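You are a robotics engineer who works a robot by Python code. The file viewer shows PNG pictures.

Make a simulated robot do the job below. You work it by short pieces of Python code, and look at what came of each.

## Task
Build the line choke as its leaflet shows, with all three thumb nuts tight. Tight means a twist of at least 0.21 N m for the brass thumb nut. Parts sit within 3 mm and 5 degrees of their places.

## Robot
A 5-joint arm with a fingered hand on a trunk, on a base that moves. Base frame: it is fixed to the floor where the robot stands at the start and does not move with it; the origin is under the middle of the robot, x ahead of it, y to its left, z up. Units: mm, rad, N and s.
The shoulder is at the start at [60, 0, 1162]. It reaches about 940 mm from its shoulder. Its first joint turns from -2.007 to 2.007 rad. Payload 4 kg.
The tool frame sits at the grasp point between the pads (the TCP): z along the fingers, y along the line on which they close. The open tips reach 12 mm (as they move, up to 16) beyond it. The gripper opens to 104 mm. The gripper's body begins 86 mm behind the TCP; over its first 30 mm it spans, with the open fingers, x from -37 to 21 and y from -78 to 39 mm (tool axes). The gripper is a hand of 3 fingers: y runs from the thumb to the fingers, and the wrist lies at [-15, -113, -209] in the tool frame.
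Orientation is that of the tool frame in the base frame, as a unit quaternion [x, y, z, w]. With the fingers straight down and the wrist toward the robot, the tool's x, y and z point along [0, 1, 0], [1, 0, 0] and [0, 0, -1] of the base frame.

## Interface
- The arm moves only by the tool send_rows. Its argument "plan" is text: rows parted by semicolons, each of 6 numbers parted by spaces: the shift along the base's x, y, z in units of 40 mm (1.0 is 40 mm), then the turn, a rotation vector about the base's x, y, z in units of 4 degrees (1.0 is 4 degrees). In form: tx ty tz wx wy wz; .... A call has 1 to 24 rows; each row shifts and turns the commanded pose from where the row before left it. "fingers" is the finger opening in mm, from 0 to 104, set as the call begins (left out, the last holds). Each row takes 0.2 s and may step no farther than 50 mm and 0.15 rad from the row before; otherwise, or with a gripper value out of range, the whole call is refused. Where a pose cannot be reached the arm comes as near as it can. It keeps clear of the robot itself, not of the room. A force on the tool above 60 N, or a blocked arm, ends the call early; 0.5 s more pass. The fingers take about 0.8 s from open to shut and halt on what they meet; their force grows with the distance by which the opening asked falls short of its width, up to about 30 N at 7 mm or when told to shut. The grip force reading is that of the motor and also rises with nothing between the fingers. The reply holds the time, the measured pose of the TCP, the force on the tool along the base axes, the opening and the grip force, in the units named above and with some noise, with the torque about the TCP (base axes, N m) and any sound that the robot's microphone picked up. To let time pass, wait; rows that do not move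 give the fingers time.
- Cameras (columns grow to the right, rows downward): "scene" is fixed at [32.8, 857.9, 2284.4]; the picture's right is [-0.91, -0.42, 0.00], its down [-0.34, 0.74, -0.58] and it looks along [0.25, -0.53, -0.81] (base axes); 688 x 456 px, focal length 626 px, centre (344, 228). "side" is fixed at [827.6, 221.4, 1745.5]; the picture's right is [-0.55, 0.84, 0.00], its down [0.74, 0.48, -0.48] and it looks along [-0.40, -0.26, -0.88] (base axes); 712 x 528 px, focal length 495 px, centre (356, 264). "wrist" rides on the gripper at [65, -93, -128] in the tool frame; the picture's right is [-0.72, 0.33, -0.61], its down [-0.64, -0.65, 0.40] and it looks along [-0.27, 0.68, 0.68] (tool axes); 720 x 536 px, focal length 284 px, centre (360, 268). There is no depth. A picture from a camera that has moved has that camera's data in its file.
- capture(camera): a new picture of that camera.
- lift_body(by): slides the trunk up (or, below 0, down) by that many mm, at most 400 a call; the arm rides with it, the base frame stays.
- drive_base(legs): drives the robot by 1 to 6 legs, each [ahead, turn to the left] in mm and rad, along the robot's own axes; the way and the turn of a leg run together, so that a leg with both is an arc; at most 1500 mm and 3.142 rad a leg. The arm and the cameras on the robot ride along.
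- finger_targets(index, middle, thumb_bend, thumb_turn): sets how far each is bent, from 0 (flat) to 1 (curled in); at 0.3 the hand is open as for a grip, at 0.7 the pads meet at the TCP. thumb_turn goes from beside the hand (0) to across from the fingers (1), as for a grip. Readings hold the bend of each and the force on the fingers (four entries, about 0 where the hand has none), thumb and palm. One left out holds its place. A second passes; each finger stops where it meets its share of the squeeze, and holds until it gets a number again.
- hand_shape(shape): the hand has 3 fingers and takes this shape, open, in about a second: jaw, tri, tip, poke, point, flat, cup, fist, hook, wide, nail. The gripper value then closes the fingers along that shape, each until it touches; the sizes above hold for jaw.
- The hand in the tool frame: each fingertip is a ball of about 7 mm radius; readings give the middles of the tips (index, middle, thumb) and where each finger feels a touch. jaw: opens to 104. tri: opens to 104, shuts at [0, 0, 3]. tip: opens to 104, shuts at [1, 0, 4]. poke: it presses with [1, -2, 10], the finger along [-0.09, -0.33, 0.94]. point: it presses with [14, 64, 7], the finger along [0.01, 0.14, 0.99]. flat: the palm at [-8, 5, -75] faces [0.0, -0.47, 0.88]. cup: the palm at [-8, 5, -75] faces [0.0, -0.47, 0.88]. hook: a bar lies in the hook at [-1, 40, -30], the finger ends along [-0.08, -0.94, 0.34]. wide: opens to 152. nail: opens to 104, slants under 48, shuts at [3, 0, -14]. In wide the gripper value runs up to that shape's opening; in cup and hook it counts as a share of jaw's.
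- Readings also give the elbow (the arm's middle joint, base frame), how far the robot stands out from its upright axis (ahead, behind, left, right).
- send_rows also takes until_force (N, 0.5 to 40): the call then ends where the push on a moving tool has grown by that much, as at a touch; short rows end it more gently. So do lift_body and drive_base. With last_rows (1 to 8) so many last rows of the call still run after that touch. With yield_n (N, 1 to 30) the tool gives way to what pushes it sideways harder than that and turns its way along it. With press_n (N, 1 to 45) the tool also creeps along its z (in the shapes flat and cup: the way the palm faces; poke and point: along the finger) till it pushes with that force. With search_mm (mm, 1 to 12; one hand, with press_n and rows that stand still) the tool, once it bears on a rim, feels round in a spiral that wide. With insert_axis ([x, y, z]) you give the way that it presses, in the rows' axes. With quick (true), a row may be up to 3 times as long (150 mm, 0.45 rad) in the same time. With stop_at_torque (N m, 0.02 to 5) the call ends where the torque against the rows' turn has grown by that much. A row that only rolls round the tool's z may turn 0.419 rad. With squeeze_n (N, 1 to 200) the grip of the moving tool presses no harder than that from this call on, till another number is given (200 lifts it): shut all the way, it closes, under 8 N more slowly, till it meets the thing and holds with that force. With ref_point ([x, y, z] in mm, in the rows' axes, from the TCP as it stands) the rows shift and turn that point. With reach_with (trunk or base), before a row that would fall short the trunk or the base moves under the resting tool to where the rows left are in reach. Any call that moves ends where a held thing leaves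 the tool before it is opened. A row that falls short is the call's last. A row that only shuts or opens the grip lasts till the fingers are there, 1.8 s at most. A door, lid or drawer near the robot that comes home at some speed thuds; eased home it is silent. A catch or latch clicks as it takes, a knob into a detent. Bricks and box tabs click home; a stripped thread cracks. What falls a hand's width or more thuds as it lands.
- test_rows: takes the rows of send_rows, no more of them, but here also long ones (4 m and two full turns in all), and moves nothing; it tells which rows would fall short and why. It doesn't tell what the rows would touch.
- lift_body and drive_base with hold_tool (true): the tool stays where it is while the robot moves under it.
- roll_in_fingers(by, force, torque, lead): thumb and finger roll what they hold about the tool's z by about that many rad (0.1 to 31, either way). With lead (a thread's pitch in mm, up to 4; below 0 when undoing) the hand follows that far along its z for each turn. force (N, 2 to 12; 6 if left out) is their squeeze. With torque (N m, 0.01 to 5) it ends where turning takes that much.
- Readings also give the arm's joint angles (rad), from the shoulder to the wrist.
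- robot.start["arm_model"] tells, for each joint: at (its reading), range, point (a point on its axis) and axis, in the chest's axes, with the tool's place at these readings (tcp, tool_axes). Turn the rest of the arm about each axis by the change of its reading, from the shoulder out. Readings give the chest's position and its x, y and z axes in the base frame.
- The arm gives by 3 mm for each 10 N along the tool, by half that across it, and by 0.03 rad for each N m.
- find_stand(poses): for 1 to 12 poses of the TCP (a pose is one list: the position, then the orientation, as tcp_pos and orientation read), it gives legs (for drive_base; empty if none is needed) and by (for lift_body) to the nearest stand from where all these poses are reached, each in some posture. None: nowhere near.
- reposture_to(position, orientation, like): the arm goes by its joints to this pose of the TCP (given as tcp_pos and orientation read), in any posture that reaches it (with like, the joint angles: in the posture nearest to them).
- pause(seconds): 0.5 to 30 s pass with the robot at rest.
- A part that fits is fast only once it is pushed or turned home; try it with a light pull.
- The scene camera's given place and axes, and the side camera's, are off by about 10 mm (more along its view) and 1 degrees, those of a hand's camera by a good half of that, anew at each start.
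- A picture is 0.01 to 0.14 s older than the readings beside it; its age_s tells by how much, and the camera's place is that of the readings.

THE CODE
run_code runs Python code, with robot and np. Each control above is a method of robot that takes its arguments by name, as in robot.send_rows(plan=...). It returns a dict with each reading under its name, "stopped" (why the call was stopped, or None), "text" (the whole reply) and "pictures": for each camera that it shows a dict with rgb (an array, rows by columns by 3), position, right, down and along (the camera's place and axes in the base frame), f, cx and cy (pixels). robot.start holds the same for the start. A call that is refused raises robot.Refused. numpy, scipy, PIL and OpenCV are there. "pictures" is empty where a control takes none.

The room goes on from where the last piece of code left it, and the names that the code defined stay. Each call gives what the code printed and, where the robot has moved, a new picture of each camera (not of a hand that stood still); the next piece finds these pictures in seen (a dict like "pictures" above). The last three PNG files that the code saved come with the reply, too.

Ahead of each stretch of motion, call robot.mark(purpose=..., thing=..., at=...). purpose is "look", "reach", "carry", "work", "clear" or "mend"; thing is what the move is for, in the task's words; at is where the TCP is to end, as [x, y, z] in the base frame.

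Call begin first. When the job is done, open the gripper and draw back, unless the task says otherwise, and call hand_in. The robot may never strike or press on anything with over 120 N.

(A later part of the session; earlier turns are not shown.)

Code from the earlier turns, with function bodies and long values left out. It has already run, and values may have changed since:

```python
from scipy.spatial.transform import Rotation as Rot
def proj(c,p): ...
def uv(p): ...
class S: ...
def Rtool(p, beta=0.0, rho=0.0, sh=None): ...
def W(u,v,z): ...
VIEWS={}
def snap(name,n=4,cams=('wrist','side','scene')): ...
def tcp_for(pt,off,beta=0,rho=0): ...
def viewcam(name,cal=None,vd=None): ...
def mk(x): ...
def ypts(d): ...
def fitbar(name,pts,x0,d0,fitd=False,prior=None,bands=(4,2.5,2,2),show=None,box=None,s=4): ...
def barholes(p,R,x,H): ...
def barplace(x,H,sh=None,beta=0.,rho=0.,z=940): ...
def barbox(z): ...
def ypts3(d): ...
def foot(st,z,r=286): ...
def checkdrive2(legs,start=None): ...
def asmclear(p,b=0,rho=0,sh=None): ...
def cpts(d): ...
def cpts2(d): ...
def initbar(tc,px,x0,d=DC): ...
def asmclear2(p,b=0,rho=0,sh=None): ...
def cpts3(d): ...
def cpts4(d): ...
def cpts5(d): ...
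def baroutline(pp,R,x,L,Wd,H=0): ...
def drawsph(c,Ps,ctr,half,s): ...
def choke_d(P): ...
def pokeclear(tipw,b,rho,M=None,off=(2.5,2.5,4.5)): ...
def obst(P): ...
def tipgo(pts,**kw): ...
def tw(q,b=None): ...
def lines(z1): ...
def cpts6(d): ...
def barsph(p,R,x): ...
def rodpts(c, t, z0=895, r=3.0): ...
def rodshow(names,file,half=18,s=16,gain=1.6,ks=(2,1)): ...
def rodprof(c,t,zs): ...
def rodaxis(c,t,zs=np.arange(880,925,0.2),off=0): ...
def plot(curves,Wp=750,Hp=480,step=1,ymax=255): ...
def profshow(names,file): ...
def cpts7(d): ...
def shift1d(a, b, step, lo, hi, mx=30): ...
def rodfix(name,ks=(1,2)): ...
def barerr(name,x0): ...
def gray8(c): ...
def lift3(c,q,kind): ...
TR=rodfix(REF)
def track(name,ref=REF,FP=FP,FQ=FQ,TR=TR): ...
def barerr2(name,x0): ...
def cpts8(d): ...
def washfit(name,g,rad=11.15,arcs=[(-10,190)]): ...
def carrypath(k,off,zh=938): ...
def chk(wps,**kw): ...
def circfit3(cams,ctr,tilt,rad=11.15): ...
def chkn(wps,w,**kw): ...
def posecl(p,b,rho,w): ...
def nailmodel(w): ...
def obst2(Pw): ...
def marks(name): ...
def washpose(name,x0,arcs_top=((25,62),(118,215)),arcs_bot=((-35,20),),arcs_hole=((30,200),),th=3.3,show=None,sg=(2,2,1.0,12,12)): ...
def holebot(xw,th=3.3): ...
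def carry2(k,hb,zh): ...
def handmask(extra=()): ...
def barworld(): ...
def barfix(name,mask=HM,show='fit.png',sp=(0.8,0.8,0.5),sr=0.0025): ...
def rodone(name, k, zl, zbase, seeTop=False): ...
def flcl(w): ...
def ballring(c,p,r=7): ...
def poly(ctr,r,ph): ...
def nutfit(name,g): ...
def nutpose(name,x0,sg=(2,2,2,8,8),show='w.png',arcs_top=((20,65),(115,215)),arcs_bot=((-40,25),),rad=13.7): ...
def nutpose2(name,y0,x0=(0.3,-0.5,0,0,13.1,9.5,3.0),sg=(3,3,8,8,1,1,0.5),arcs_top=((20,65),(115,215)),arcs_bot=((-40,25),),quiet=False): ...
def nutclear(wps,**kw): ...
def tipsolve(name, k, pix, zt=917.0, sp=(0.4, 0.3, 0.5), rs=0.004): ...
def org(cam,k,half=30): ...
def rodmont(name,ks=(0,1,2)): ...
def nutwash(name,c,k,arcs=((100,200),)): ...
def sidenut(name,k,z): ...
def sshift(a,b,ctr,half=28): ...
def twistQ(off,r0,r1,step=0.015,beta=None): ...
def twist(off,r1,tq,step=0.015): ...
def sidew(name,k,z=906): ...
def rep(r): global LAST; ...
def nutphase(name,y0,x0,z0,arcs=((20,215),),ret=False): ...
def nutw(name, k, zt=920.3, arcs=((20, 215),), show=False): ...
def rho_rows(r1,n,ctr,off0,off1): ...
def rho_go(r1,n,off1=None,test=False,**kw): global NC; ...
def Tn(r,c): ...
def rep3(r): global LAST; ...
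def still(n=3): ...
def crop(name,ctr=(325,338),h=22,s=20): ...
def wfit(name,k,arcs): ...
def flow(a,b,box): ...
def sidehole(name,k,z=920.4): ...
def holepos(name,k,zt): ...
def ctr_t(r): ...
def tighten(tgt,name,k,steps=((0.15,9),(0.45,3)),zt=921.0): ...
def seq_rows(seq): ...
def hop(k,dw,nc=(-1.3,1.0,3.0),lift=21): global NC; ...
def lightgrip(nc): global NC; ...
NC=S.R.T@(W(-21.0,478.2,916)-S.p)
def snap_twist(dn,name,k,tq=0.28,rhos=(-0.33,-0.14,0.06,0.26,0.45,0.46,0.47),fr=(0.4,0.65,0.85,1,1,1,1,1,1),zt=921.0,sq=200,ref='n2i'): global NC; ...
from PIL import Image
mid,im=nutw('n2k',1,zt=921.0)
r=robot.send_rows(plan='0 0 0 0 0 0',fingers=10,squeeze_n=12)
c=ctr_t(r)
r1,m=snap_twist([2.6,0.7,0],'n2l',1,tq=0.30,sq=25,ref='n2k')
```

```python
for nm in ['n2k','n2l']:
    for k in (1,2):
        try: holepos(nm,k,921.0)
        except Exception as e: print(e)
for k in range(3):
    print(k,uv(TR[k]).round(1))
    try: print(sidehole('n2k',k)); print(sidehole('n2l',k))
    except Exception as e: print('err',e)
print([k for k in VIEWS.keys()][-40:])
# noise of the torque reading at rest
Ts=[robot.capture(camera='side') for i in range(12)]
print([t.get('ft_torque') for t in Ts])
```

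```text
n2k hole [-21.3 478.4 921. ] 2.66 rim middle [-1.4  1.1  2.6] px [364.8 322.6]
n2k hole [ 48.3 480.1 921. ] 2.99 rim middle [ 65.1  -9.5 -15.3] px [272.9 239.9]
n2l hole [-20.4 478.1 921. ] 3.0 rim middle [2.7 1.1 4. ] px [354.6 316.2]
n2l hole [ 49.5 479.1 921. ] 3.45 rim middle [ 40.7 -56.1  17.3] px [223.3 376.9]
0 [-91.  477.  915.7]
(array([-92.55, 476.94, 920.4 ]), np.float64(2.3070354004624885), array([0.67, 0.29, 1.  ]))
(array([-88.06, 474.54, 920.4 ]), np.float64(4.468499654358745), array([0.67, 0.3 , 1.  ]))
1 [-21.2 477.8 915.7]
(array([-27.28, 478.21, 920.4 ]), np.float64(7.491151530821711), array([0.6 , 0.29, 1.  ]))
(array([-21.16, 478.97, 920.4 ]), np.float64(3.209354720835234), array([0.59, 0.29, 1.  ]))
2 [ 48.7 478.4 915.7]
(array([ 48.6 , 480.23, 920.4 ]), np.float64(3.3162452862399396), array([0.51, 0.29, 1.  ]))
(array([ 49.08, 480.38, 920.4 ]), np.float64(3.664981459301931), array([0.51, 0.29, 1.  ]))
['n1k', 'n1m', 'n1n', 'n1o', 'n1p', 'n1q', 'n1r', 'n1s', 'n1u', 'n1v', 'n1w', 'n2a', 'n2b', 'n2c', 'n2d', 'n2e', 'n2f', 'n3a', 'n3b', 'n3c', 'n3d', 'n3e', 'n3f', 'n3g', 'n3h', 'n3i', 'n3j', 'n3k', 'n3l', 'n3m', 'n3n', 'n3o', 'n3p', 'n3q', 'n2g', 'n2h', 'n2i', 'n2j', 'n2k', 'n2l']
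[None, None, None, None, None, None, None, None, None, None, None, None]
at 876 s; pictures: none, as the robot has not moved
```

```python
dw=W(-90.6,476.8,916.0)-np.r_[TR[0][:2],916.0]; print(dw)
r=hop(0,dw,nc=(-0.7,1.2,3.3))
o=snap('n1x',4); m=holepos('n1x',0,921.0); mid,im=nutw('n1x',0,zt=921.0); im.save('w.png')
print(r['tcp_pos'],S.p)
```

```text
[-0.12  0.42  0.  ]
min ((111.3, 'fing-leaf'), [-89.0, 476.0, 919.0], 425) D 374 425
t 878.5 tcp [425.1, -233.7, 918.8] cmd [ 425.1 -232.4  919.1] F [-0.4, -0.1, 0.3] T [0.02, 0.0, 0.02] w 41.5 g 0.0 [0.1, 0.0, 0.0, 0.0, 0.0, 0.1]
   > stops so far: 1
t 878.5 F [-0.4 -0.3 -0.2] T [ 0.01  0.02 -0.02] about nut 0.021 rho -0.456 tips [[6.1, 28.5, 4.0], [-10.7, 28.5, 3.1], [-0.4, -28.6, 3.0]] ff [0.1, 0.0, 0.0, 0.0, 0.0, 0.1] g 0.0 w 41.5 touch None STOP None 
n1x hole [-91.8 476.2 921. ] 2.72 rim middle [-1.6  0.5  3.3] px [363.9 324. ]
n1x uv [-92.  476.8 921. ] rim middle in tool [-1.6  1.1  3.3] angle mod 30: 21.1 cost 42 max 103
[425.1, -233.7, 918.8] [ 425.08 -232.38  919.06]
at 879 s; pictures: scene, wrist, side, w.png
```

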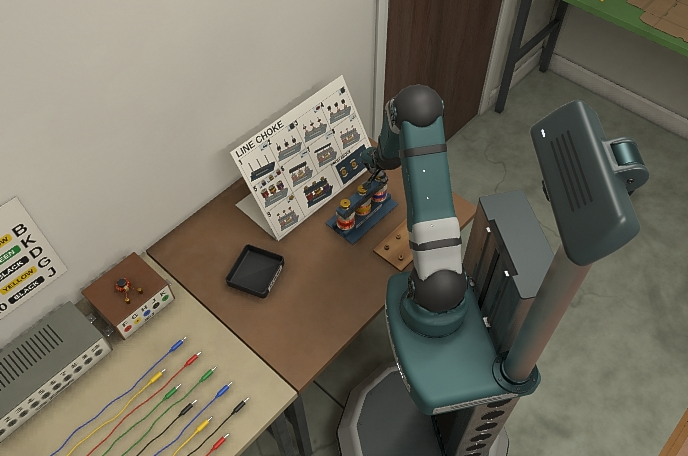

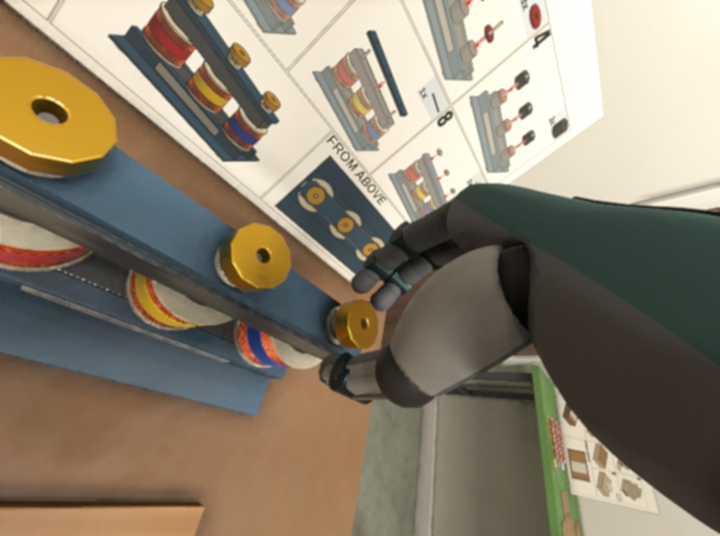

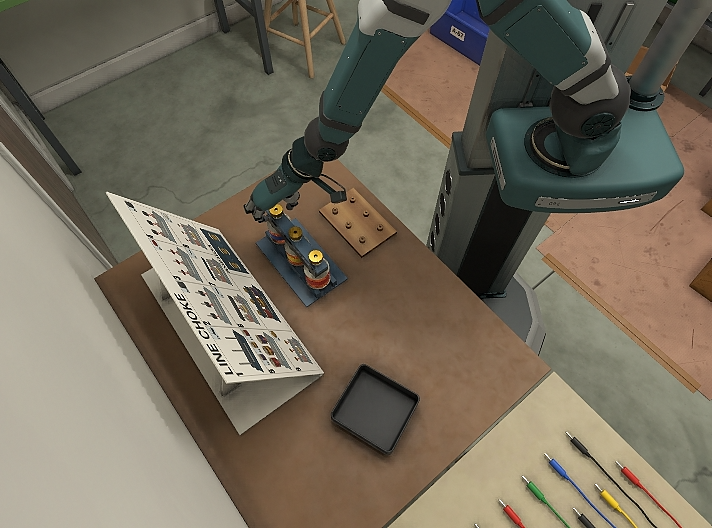

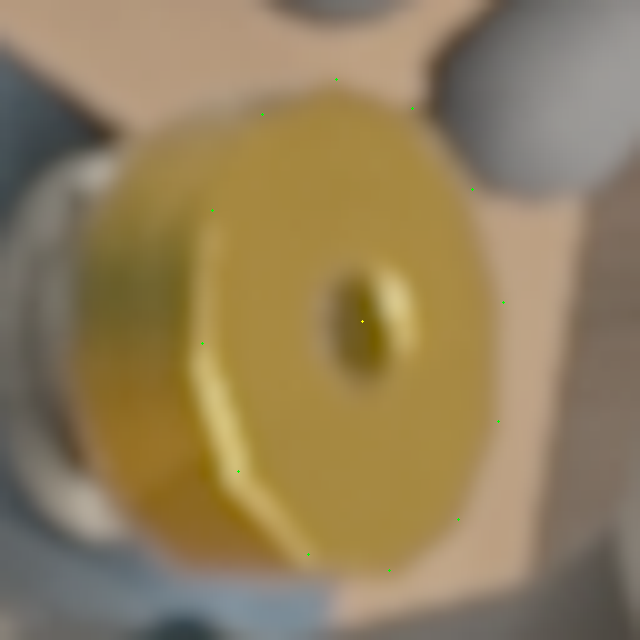

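```python
robot.mark(purpose='work',thing='brass thumb nut',at=[float(v) for v in S.p])
r=robot.send_rows(plan='0 0 0 0 0 0',fingers=10,squeeze_n=12); rep3(r); c=ctr_t(r); print(c.round(1))
t=r.get('touch') or []
if len(t)==3 and all(x is not None for x in t) and -2.1<c[0]<0.3 and 0.3<c[1]<2.8:
    r1,m=snap_twist([2.8,0.8,0],'n1y',0,tq=0.30,sq=25,ref='n2l')
    print(r1['ft_torque'],r1['ft_force'])
```

```text
t 879.5 F [-1.7 -0.5 -0.4] T [-0.04  0.04  0.01] about nut 0.002 rho -0.452 tips [[5.6, 17.5, 3.5], [-10.4, 16.9, 4.1], [0.0, -17.7, 3.0]] ff [6.7, 4.2, 0.1, 0.0, 10.1, 0.1] g 12.3 w 21.1 touch [[4.6, 12.8, 4.6], [-8.6, 12.3, 2.7], [-0.1, -13.4, 3.4]] STOP None 
[-1.5  0.4  3. ]
t 882.4 F [ 2.6  2.  -0.6] T [-0.09 -0.05 -0.06] about nut 0.031 rho 0.466 tips [[6.3, 16.1, 4.2], [-11.8, 12.4, 2.2], [3.8, -12.5, 1.5]] ff [15.0, 9.8, 0.1, 0.0, 16.1, 0.0] g 16.0 w 12.8 touch [[5.9, 14.8, 3.4], [-7.9, 9.7, 8.6], [2.4, -12.7, 2.2]] STOP None 
   centre [2.9 1.2 3. ] TORQUE 0.035 []
t 883.6 F [ 0.4  0.4 -1.7] T [-0.04 -0.03  0.02] about nut -0.028 rho 0.466 tips [[5.5, 28.3, 4.2], [-10.4, 27.7, 3.9], [-0.4, -27.6, 3.2]] ff [0.1, 0.1, 0.1, 0.0, 0.0, 0.1] g 0.0 w 38.6 touch None STOP None 
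cmd offset [ 0.79  0.13 -0.22]
n1y uv [-91.4 476.9 921. ] rim middle in tool [2.7 2.7 2. ] angle mod 30: 9.8 cost 83 max 114
n1y hole [-91.  476.8 921. ] 2.99 rim middle [2.8 2.3 2. ] px [357.4 313.3]
NC [1.4 2.  2.9] choke (array([-1.05, -0.95], dtype=float32), 0.915) (array([ 0.03, -0.13], dtype=float32), 0.961)
[-0.11, 0.03, 0.03] [2.7, -1.6, 1.2]
at 884 s; pictures: scene, wrist, side, w.png
```

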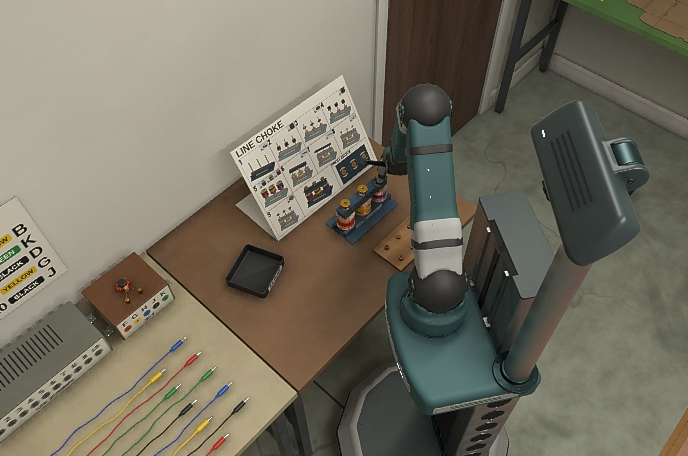

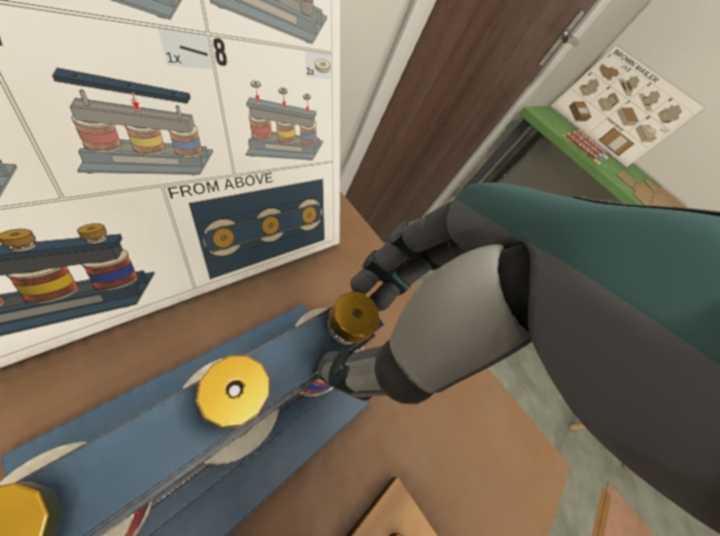

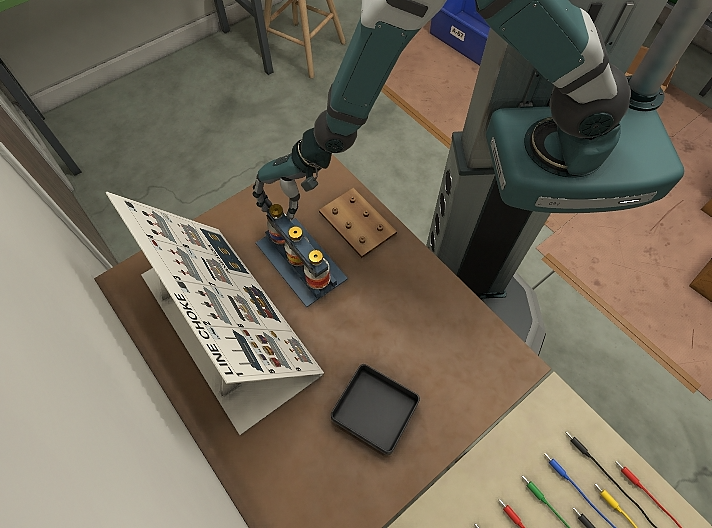

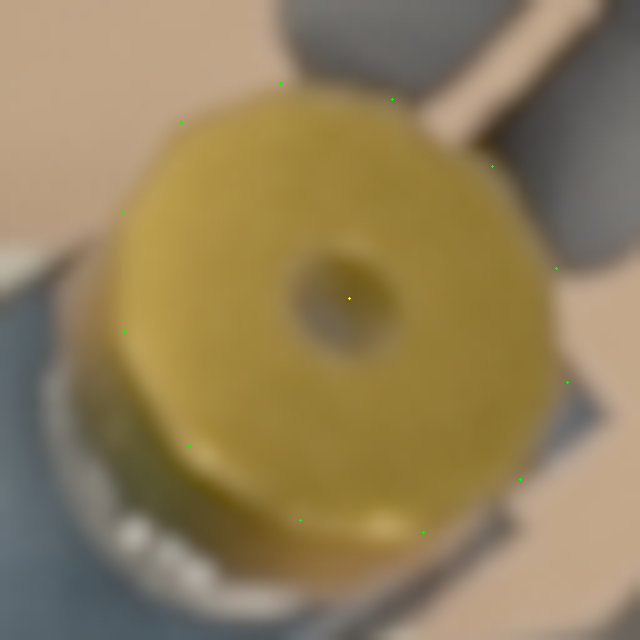

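```python
ctr=S.p+S.R@NC
robot.mark(purpose='work',thing='brass thumb nut',at=[float(v) for v in tcp_for(ctr,[-0.9,1.7,3.0],0,-0.45)])
r=rho_go(-0.45,7,[-0.9,1.7,3.0],fingers=36,squeeze_n=12); rep3(r)
o=snap('n1z',8); m=holepos('n1z',0,921.0); mid,im=nutw('n1z',0,zt=921.0); im.save('w.png')
print(r['tcp_pos'],S.p)
for nm in ['n1x','n1z']:
    for k in (0,1): nutw(nm,k,zt=921.0)
```

```text
t 886.3 F [0.1 0.5 0.3] T [-0.   -0.   -0.01] about nut 0.009 rho -0.454 tips [[5.4, 25.9, 3.9], [-11.2, 24.9, 4.7], [0.1, -25.3, 3.1]] ff [0.1, 0.0, 0.0, 0.0, 0.1, 0.0] g 0.0 w 34.3 touch None STOP None 
n1z hole [-92.1 477.4 921. ] 2.7 rim middle [-2.   3.3  2.4] px [367.1 320.1]
n1z uv [-92.1 477.9 921. ] rim middle in tool [-1.9  3.8  2.3] angle mod 30: 11.7 cost 48 max 83
[424.2, -232.8, 918.2] [ 424.72 -231.99  918.74]
n1x uv [-92.  476.8 921. ] rim middle in tool [-1.6  1.1  3.3] angle mod 30: 21.1 cost 42 max 103
n1x uv [-22.3 478.6 921. ] rim middle in tool [ 63.5 -17.2 -13.8] angle mod 30: 6.6 cost 13 max 80
n1z uv [-92.1 477.9 921. ] rim middle in tool [-1.9  3.8  2.3] angle mod 30: 11.7 cost 48 max 83
n1z uv [-22.7 479.7 921. ] rim middle in tool [ 62.9 -14.5 -14.7] angle mod 30: 7.2 cost 80 max 127
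at 886 s; pictures: scene, wrist, side, w.png
```

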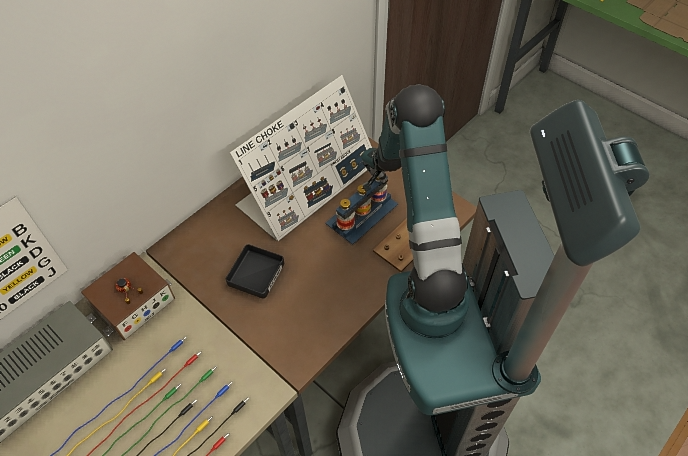

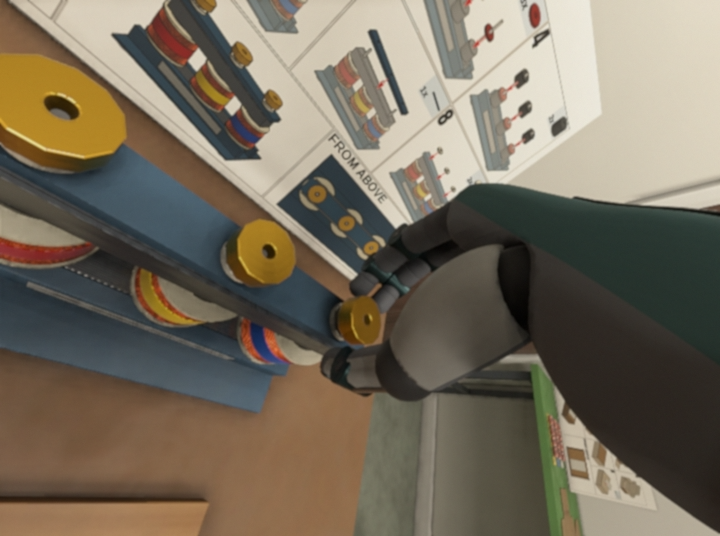

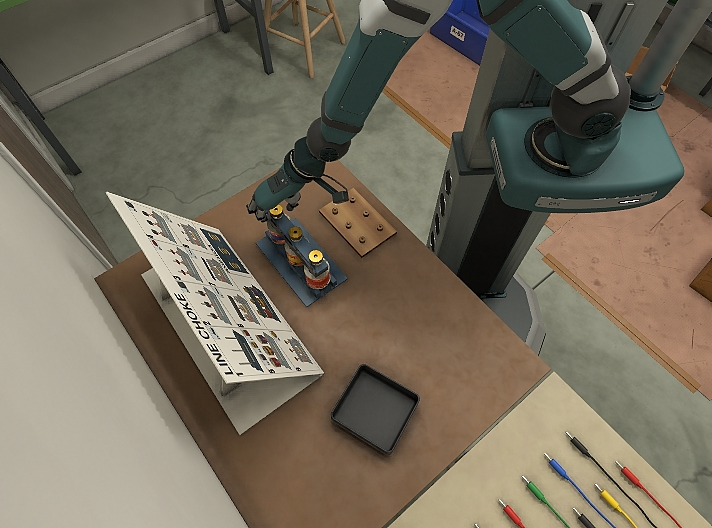

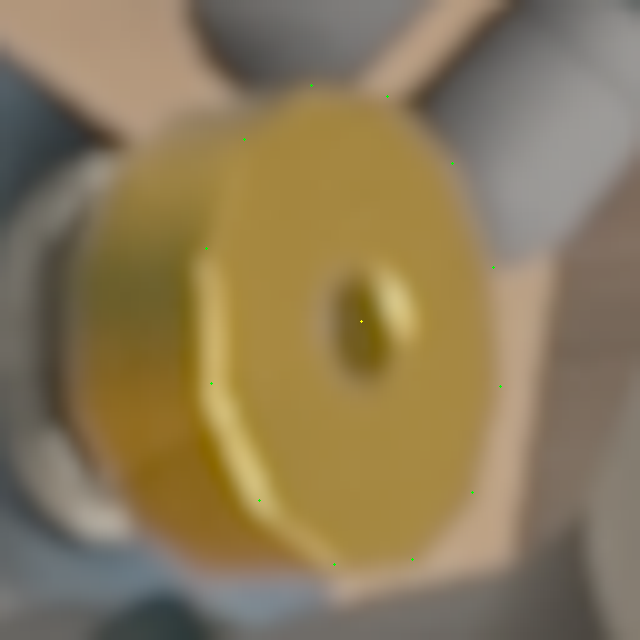

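```python
print(r1['text'])
for rh in (-0.45,0,0.47):
    R=Rtool(S.p,0,rh); print(rh,np.degrees(np.arctan2(R[1,1],R[0,1])).round(1),np.degrees(np.arctan2(R[1,0],R[0,0])).round(1),'z',R[:,2].round(3))
R=Rot.from_quat(r1['orientation']).as_matrix(); p=np.array(r1['tcp_pos'])
for a,b in zip(r1['fingertips'],r1['touch']): print('tip',uv(p+R@a).round(1),'touch',uv(p+R@b).round(1))
print(VIEWS['n1y']['r']['tcp_pos'],VIEWS['n2l']['r']['tcp_pos'])
ims=[]
for nm,k in (('n1z',2),('n1z',1),('n1z',0),('n2k',2)):
    cam,pp,Rr=viewcam(nm); c=np.r_[TR[k][:2],916.]
    q=proj(cam,c); h=70 if (nm,k)==('n1z',2) else 45
    ims.append(Image.fromarray(np.clip(cam['rgb'],0,255).astype(np.uint8)).crop((int(q[0]-h),int(q[1]-h),int(q[0]+h),int(q[1]+h))).resize((540,540),Image.BICUBIC))
o_=Image.new('RGB',(1080,1080))
for i,im in enumerate(ims): o_.paste(im,(540*(i%2),540*(i//2)))
o_.save('w.png')
```

```text
time_s: 882.4
tcp_pos: [421.3, -233.3, 919.1]
orientation: [0.987, 0.083, 0.137, -0.03]
ft_force: [2.7, -1.6, 1.2]
ft_torque: [-0.11, 0.03, 0.03]
width: 12.8
gripper_force: 16.0
shape: jaw
bend: [0.63, 0.67, 0.64, 1.0]
finger forces: [15.0, 9.8, 0.1, 0.0, 16.1, 0.0]
fingertips: [[6.3, 16.1, 4.2], [-11.8, 12.4, 2.2], [3.8, -12.5, 1.5]]
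touch: [[5.9, 14.8, 3.4], [-7.9, 9.7, 8.6], [2.4, -12.7, 2.2]]
joint angles: [1.66, 0.691, 0.0, 2.096, 0.0, -0.307, 0.466]
elbow: [251.8, -6.2, 1439.8]
joints allow a turn about the tool's z of: [0.0, 0.0]
trunk travel left (down, up): [-714.0, 276.0]
robot x, y, heading: [77.3, 170.2, 0.628]
stands out: [286.0, 286.0, 326.0, 571.0]
chest position: [77.0, 168.2, 1201.7]
chest axes: [[0.8074, 0.59, 0.0], [-0.59, 0.8074, 0.0003], [0.0002, -0.0003, 1.0]]
stops so far: 1
-0.45 -35.0 55.7 z [-0.19 -0.19 -0.96]
0 -57.2 32.8 z [ 0.  0. -1.]
0.47 -80.0 9.2 z [ 0.26  0.1  -0.96]
tip [-101.6  486.8  916.2] touch [-100.8  485.7  916.9]
tip [-106.7  469.2  913.3] touch [-101.5  472.7  908.3]
tip [-77.9 470.7 919.2] touch [-78.2 469.5 918.1]
[421.5, -233.2, 917.0] [444.5, -168.5, 920.2]
at 886 s; pictures: w.png
```

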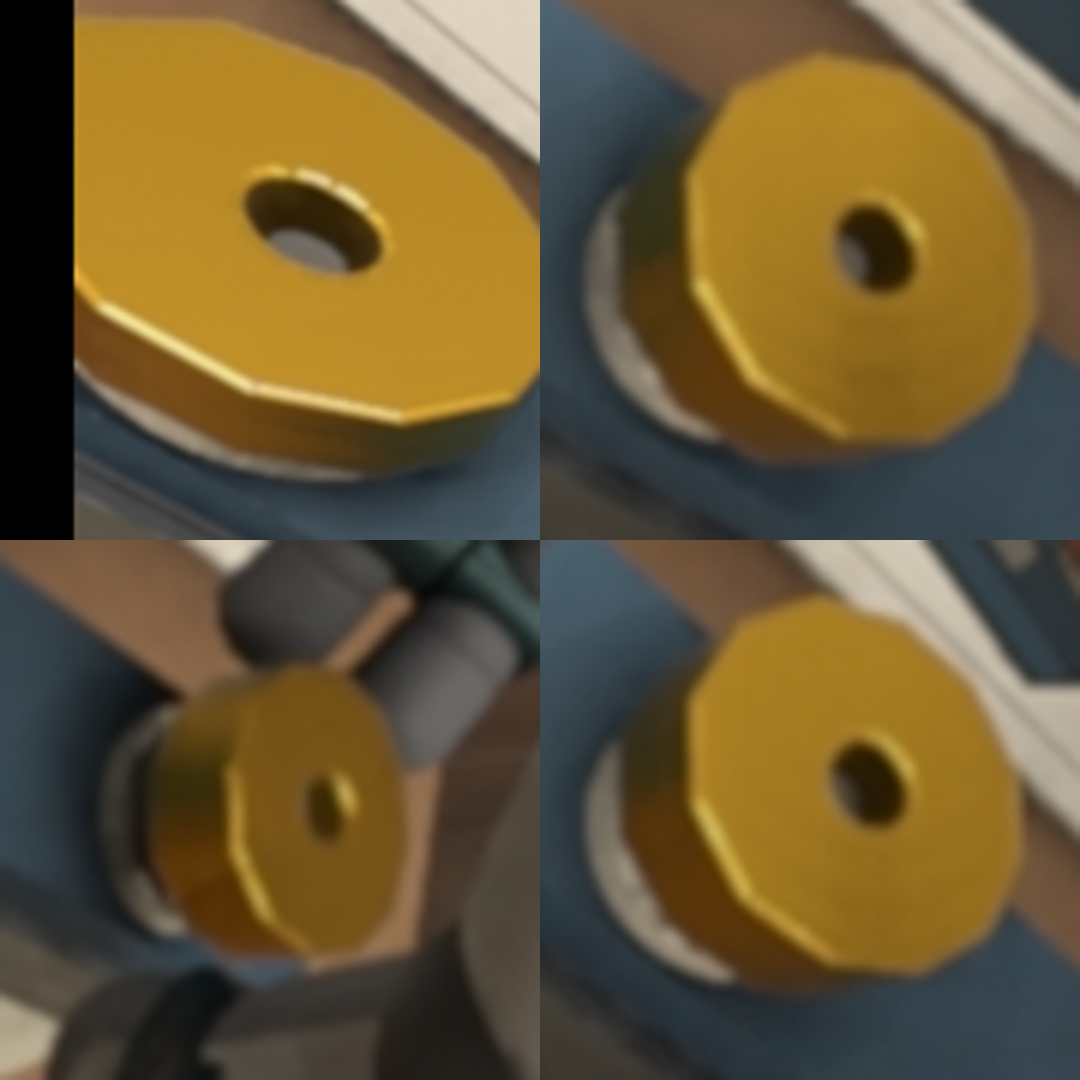

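```python
print(r1['pictures'].keys())
if 'wrist' in r1['pictures']:
    im=Image.fromarray(np.asarray(r1['pictures']['wrist']['rgb']).astype(np.uint8)).crop((290,250,440,400)).resize((900,900),Image.BICUBIC); im.save('w.png')
```

```text
dict_keys([])
at 886 s; pictures: none, as the robot has not moved
```

```python
robot.mark(purpose='work',thing='brass thumb nut',at=[float(v) for v in S.p])
r,c=lightgrip((-0.6,0.8,3.0)); print(r['tcp_pos'],S.p,r.get('mean force'))
o=snap('n1za',4); m=holepos('n1za',0,921.0)
```

```text
t 887.3 F [0.7 2.4 0.3] T [-0.03  0.02 -0.02] about nut 0.026 rho -0.454 tips [[6.3, 20.5, 4.2], [-10.5, 20.2, 3.0], [1.6, -16.3, 2.2]] ff [6.6, 2.9, 0.0, 0.0, 7.4, 0.0] g 8.3 w 26.0 touch [[5.1, 16.0, 3.4], [-9.1, 14.9, 3.3], [0.3, -11.2, 1.8]] STOP None 
centre [-1.   3.2  3. ]
[423.4, -232.3, 917.0] [ 425.29 -232.75  918.77] None
n1za hole [-91.4 477.4 921. ] 2.66 rim middle [-1.5  2.7  1.1] px [367.4 319.7]
at 887 s; pictures: scene, wrist, side
```

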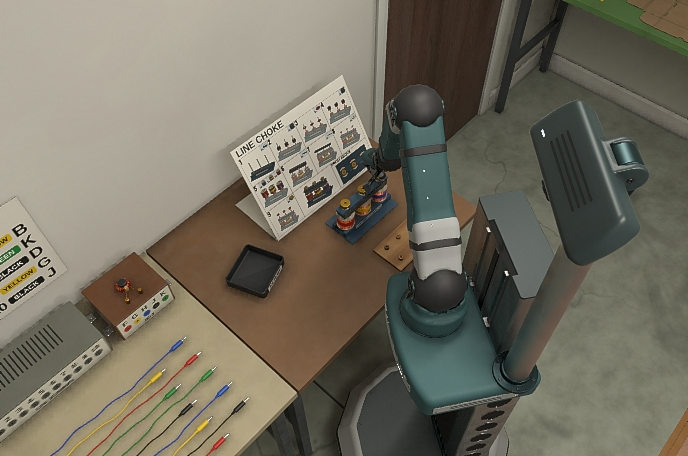

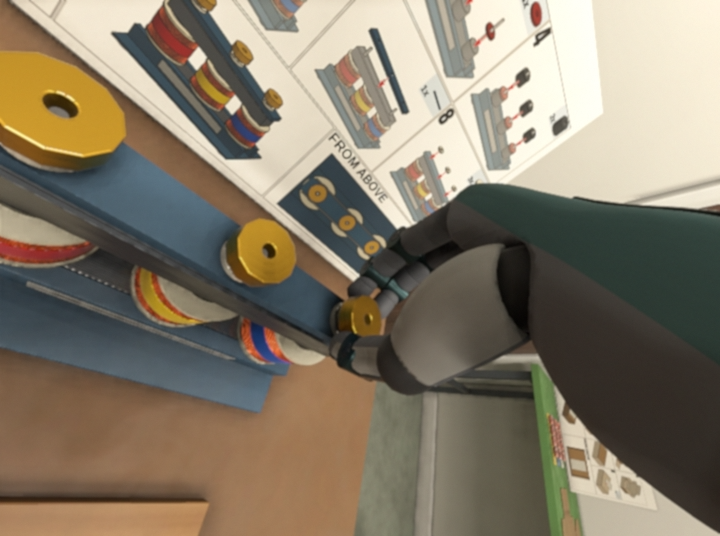

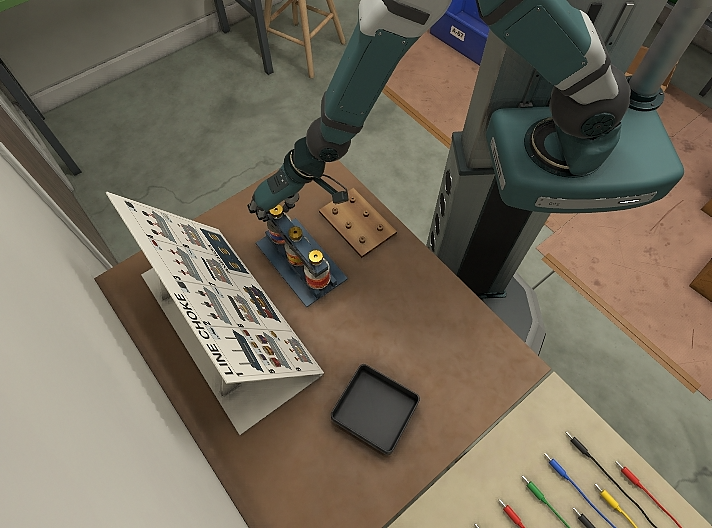

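```python
r1,m=snap_twist([2.0,-0.3,0.8],'n1zb',0,tq=0.25,sq=25,ref='n1z')
print(r1['text'])
```

```text
t 889.6 F [-0.2 -0.6 -1. ] T [-0.02 -0.04 -0.08] about nut 0.069 rho 0.466 tips [[7.5, 19.1, 4.4], [-12.0, 13.4, 1.9], [-1.8, -16.5, 3.1]] ff [18.2, 3.5, 0.1, 0.1, 22.6, 0.0] g 24.6 w 19.0 touch [[5.3, 15.5, 4.1], [-7.8, 11.3, 3.2], [0.3, -10.8, 2.4]] STOP None 
   centre [2.6 2.4 3. ] TORQUE 0.069 []
t 890.8 F [ 0.1 -0.2  0. ] T [-0.05  0.    0.01] about nut -0.020 rho 0.468 tips [[7.1, 28.3, 4.2], [-10.0, 26.6, 3.9], [-0.8, -27.6, 2.8]] ff [0.0, 0.0, 0.1, 0.0, 0.0, 0.1] g 0.1 w 39.7 touch None STOP None 
cmd offset [-0.85 -0.44 -0.22]
n1zb uv [-92.7 477.1 921. ] rim middle in tool [1.7 2.1 3.8] angle mod 30: 23.5 cost 156 max 174
n1zb hole [-92.1 477.1 921. ] 3.01 rim middle [2.  1.6 3.9] px [356.1 316.3]
NC [2.3 0.2 3.9] choke (array([ -8.41, -10.81], dtype=float32), 0.758) (array([0.06, 0.1 ], dtype=float32), 0.974)
time_s: 889.6
tcp_pos: [421.0, -235.2, 918.7]
orientation: [0.987, 0.083, 0.136, -0.033]
ft_force: [-0.5, 0.5, 0.9]
ft_torque: [-0.05, 0.03, 0.07]
width: 19.0
gripper_force: 24.6
shape: jaw
bend: [0.61, 0.66, 0.63, 1.0]
finger forces: [18.2, 3.5, 0.1, 0.1, 22.6, 0.0]
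fingertips: [[7.5, 19.1, 4.4], [-12.0, 13.4, 1.9], [-1.8, -16.5, 3.1]]
touch: [[5.3, 15.5, 4.1], [-7.8, 11.3, 3.2], [0.3, -10.8, 2.4]]
joint angles: [1.662, 0.691, 0.0, 2.094, 0.0, -0.3, 0.466]
elbow: [249.1, -8.0, 1440.5]
joints allow a turn about the tool's z of: [0.0, 0.0]
trunk travel left (down, up): [-714.0, 276.0]
robot x, y, heading: [77.2, 170.2, 0.626]
stands out: [286.0, 286.0, 326.0, 574.0]
chest position: [76.8, 168.5, 1201.7]
chest axes: [[0.8077, 0.5896, 0.0], [-0.5896, 0.8077, 0.0], [0.0, 0.0, 1.0]]
stops so far: 1
at 891 s; pictures: scene, wrist, side, w.png
```

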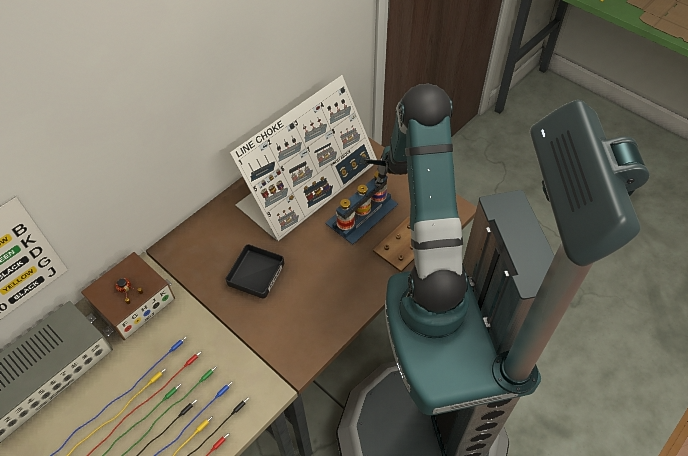

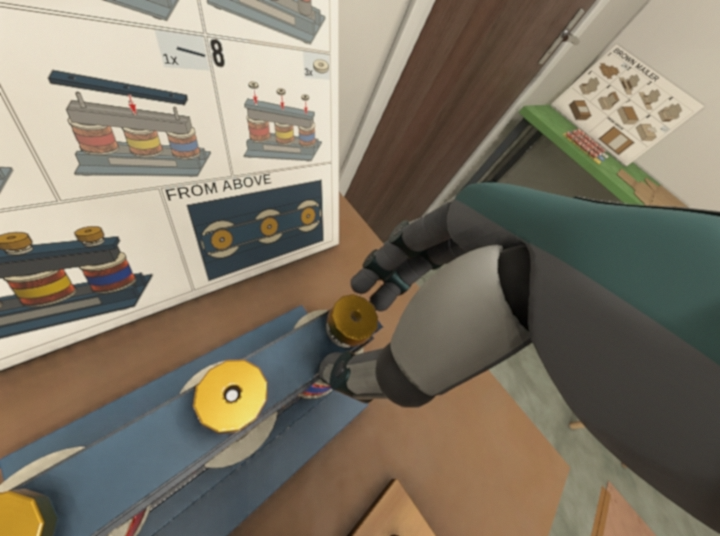

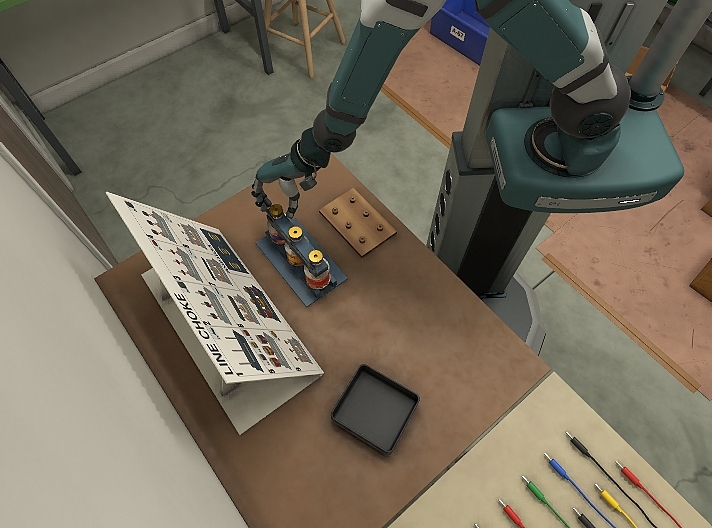

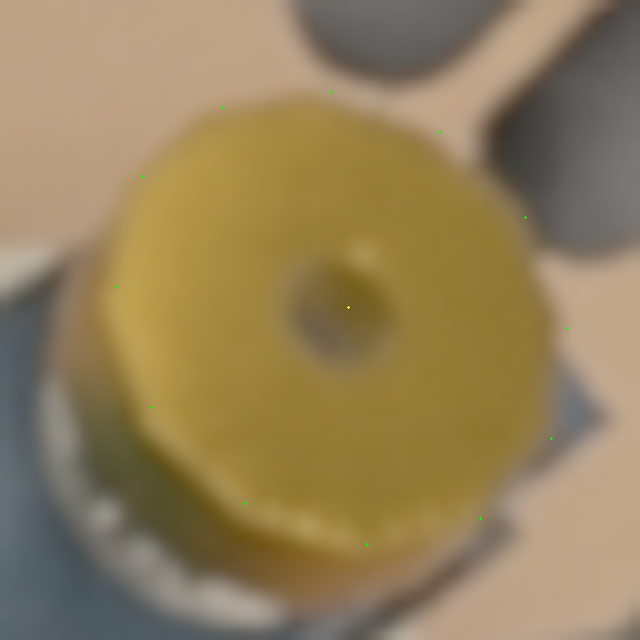

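```python
def windback(nc,name,k):
    ctr=S.p+S.R@NC
    robot.mark(purpose='work',thing='brass thumb nut',at=[float(v) for v in tcp_for(ctr,nc,0,-0.45)])
    r=rho_go(-0.45,7,nc,fingers=36,squeeze_n=12); rep3(r)
    o=snap(name,6); m=holepos(name,k,921.0); mid,im=nutw(name,k,zt=921.0); im.save('w.png'); return m
m=windback([-0.4,0.2,3.4],'n1zc',0)
for nm in ['n1x','n1z','n1zc']:
    for k in (1,): nutw(nm,k,zt=921.0)
```

```text
t 892.5 F [ 0.4  0.4 -0. ] T [-0.03  0.02 -0.01] about nut 0.019 rho -0.456 tips [[6.3, 24.6, 4.0], [-10.9, 25.3, 4.7], [-0.2, -25.0, 3.6]] ff [0.0, 0.0, 0.0, 0.0, 0.1, 0.0] g 0.1 w 36.2 touch None STOP None 
n1zc hole [-91.8 476.6 921. ] 2.74 rim middle [-0.7  0.5  4.1] px [362.  323.4]
n1zc uv [-91.9 477.3 921. ] rim middle in tool [-0.5  1.2  4. ] angle mod 30: 23.7 cost 90 max 120
n1x uv [-22.3 478.6 921. ] rim middle in tool [ 63.5 -17.2 -13.8] angle mod 30: 6.6 cost 13 max 80
n1z uv [-22.7 479.7 921. ] rim middle in tool [ 62.9 -14.5 -14.7] angle mod 30: 7.2 cost 80 max 127
n1zc uv [-22.5 478.8 921. ] rim middle in tool [ 64.1 -17.2 -13. ] angle mod 30: 5.2 cost 12 max 92
at 893 s; pictures: scene, wrist, side, w.png
```

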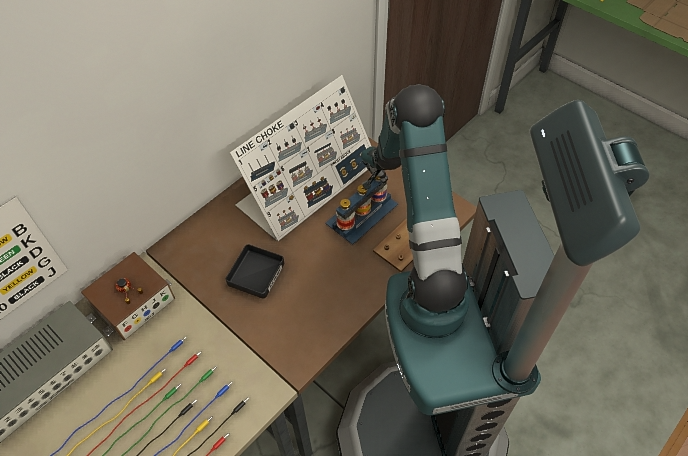

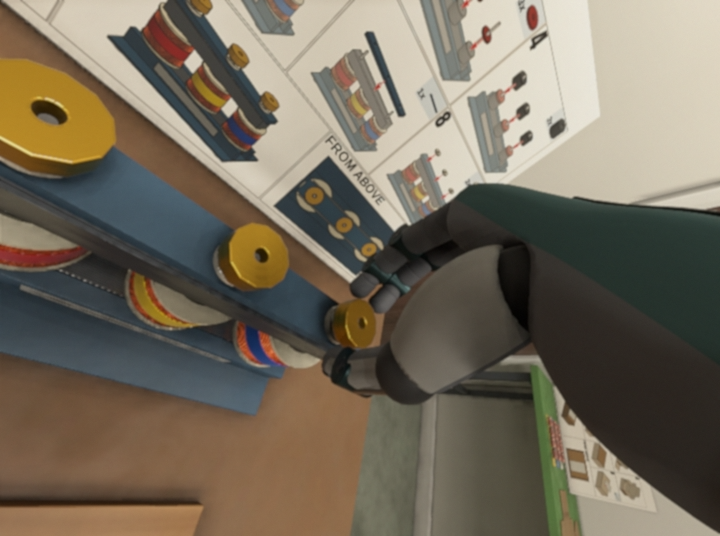

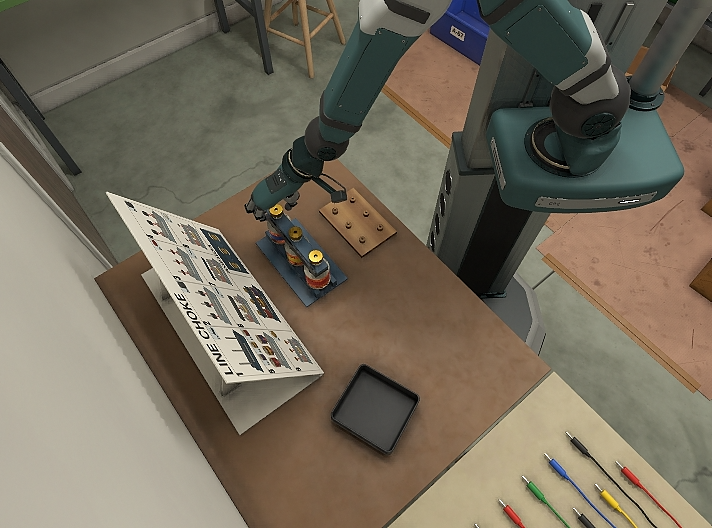

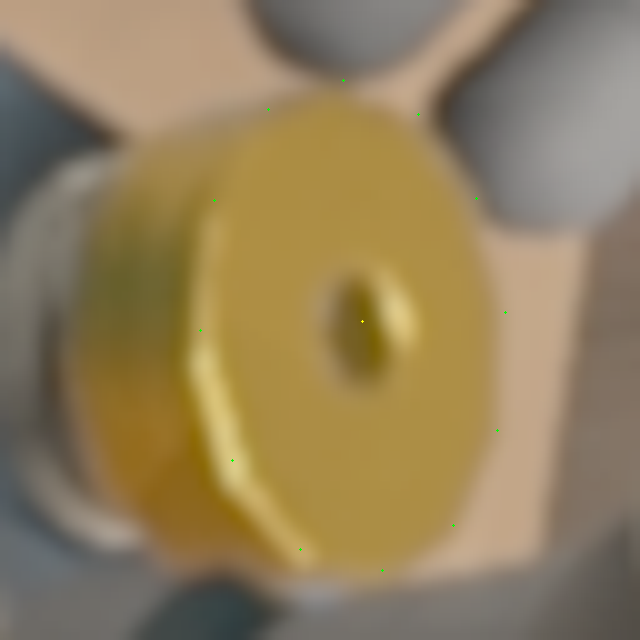

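```python
def gripcheck():
    robot.mark(purpose='work',thing='brass thumb nut',at=[float(v) for v in S.p])
    r=robot.send_rows(plan='0 0 0 0 0 0',fingers=10,squeeze_n=12); rep3(r); c=ctr_t(r); print('centre',c.round(1))
    t=r.get('touch') or []
    return len(t)==3 and all(x is not None for x in t) and -2.1<c[0]<0.8 and -0.3<c[1]<3.3
if gripcheck():
    r1,m=snap_twist([2.0,0.5,0],'n1zd',0,tq=0.21,sq=25,ref='n1zb')
    print(r1['text'])
```

```text
t 893.6 F [-0.7  0.5 -0.6] T [-0.05  0.02  0.  ] about nut 0.009 rho -0.45 tips [[5.7, 16.6, 4.2], [-11.0, 17.1, 3.7], [0.2, -17.6, 1.9]] ff [8.7, 4.0, 0.1, 0.1, 10.7, 0.0] g 11.9 w 20.3 touch [[3.7, 12.6, 4.7], [-8.2, 12.0, 3.4], [-0.1, -12.3, 2.7]] STOP None 
centre [-1.9  0.5  3. ]
t 895.0 F [ 3.5  0.8 -0.5] T [ 0.   -0.01 -0.18] about nut 0.179 rho 0.063 tips [[7.2, 12.6, 4.0], [-11.6, 19.3, 3.4], [-4.7, -16.5, 2.7]] ff [17.3, 12.6, 0.0, 0.0, 20.9, 0.1] g 24.7 w 16.6 touch [[5.6, 12.3, 4.5], [-9.0, 14.9, 3.7], [-5.6, -12.7, 2.1]] STOP stopped in row 4: the torque grew by the amount asked; the commanded pose is now the measured one 
   centre [-3.8  1.7  3. ] TORQUE 0.171 []
t 897.3 F [-0.2 -0.5  0.8] T [0.02 0.   0.01] about nut -0.011 rho 0.061 tips [[5.2, 27.1, 4.4], [-10.8, 26.9, 4.0], [-0.2, -28.2, 3.6]] ff [0.0, 0.0, 0.0, 0.1, 0.0, 0.0] g 0.0 w 40.7 touch None STOP None 
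cmd offset [4.82 2.96 0.86]
n1zd uv [-91.5 476.9 921. ] rim middle in tool [-5.   2.4  3.3] angle mod 30: 22.0 cost 26 max 95
n1zd hole [-91.2 476.6 921. ] 2.92 rim middle [-5.   1.9  3.3] px [367.5 323.6]
NC [-4.1  0.9  4. ] choke (array([6.86, 7.2 ], dtype=float32), 0.906) (array([-0.09, -0.12], dtype=float32), 0.953)
time_s: 895.0
tcp_pos: [427.2, -231.5, 918.8]
orientation: [0.966, 0.258, 0.021, 0.003]
ft_force: [3.4, 1.1, 0.6]
ft_torque: [-0.01, 0.01, 0.18]
width: 16.6
gripper_force: 24.7
shape: jaw
bend: [0.66, 0.61, 0.62, 1.0]
finger forces: [17.3, 12.6, 0.0, 0.0, 20.9, 0.1]
fingertips: [[7.2, 12.6, 4.0], [-11.6, 19.3, 3.4], [-4.7, -16.5, 2.7]]
touch: [[5.6, 12.3, 4.5], [-9.0, 14.9, 3.7], [-5.6, -12.7, 2.1]]
joint angles: [1.628, 0.684, 0.0, 2.07, 0.0, -0.276, 0.063]
elbow: [257.3, 0.5, 1439.8]
joints allow a turn about the tool's z of: [0.0, 0.0]
trunk travel left (down, up): [-714.0, 276.0]
robot x, y, heading: [77.2, 170.2, 0.626]
stands out: [286.0, 286.0, 326.0, 585.0]
chest position: [77.1, 168.6, 1201.7]
chest axes: [[0.8077, 0.5896, -0.0003], [-0.5896, 0.8077, 0.0], [0.0002, 0.0001, 1.0]]
stops so far: 1
stopped in row 4: the torque grew by the amount asked; the commanded pose is now the measured one
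at 897 s; pictures: scene, wrist, side, w.png
```

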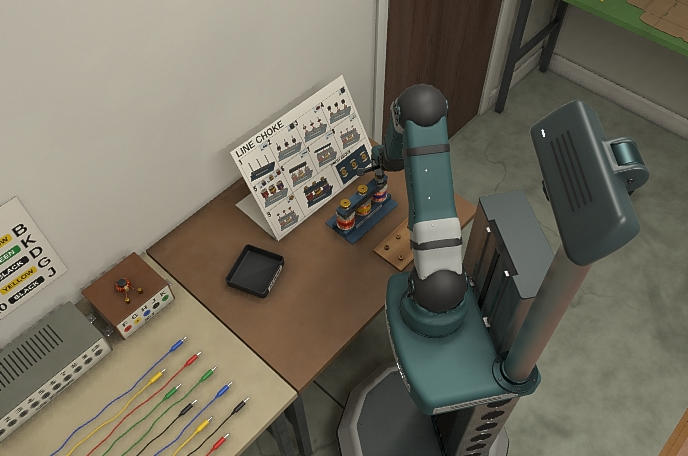

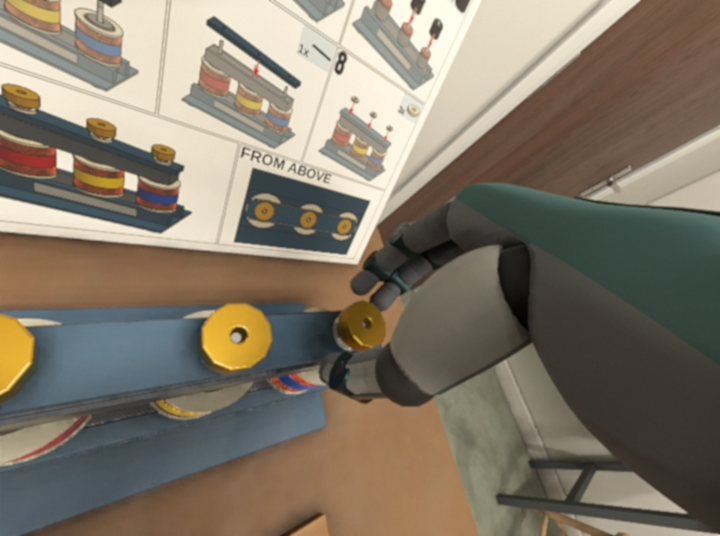

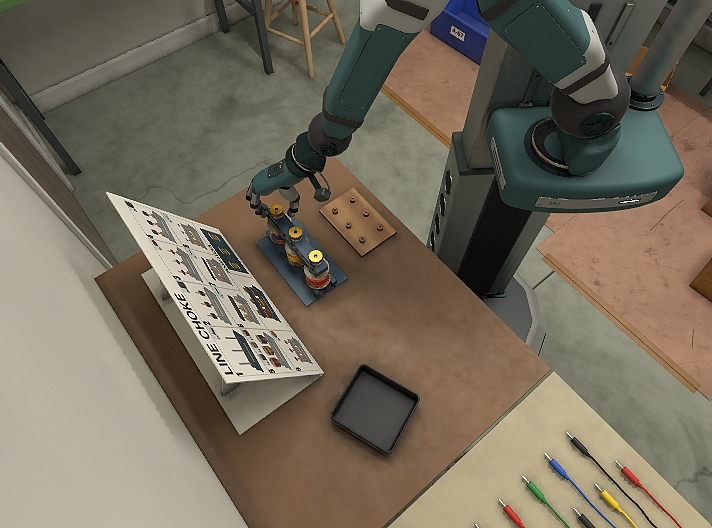

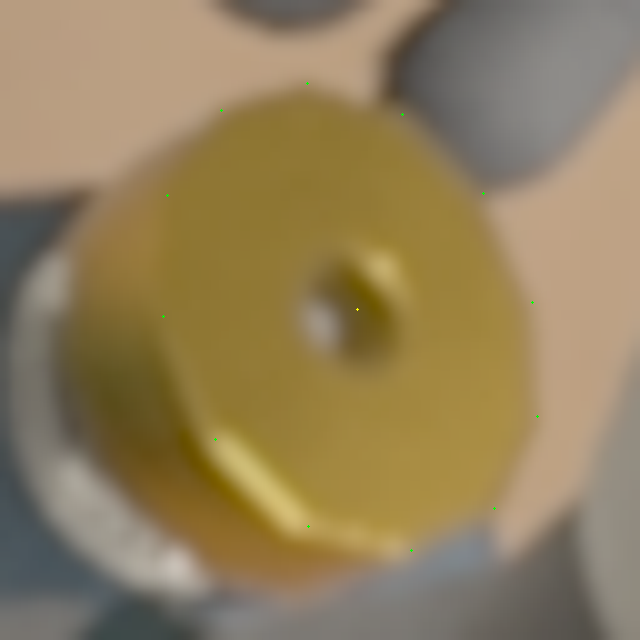

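```python
ctr=S.p+S.R@NC; nc=[-0.3,0.8,3.2]
robot.mark(purpose='work',thing='brass thumb nut',at=[float(v) for v in tcp_for(ctr,nc,0,-0.45)])
r=rho_go(-0.45,4,nc,fingers=36,squeeze_n=12); rep3(r)
o=snap('n1ze',6); m=holepos('n1ze',0,921.0); mid,im=nutw('n1ze',0,zt=921.0); im.save('w.png')
```

```text
t 898.5 F [0.1 0.5 0. ] T [-0.01  0.03 -0.02] about nut 0.019 rho -0.457 tips [[6.3, 25.3, 3.9], [-11.3, 25.2, 3.5], [0.3, -26.2, 2.8]] ff [0.1, 0.0, 0.1, 0.0, 0.0, 0.0] g 0.1 w 38.0 touch None STOP None 
n1ze hole [-90.4 475.9 921. ] 2.73 rim middle [0.  0.2 1.5] px [363.7 321.8]
n1ze uv [-90.6 476.5 921. ] rim middle in tool [0.  0.8 1.5] angle mod 30: 26.7 cost 63 max 105
at 899 s; pictures: scene, wrist, side, w.png
```

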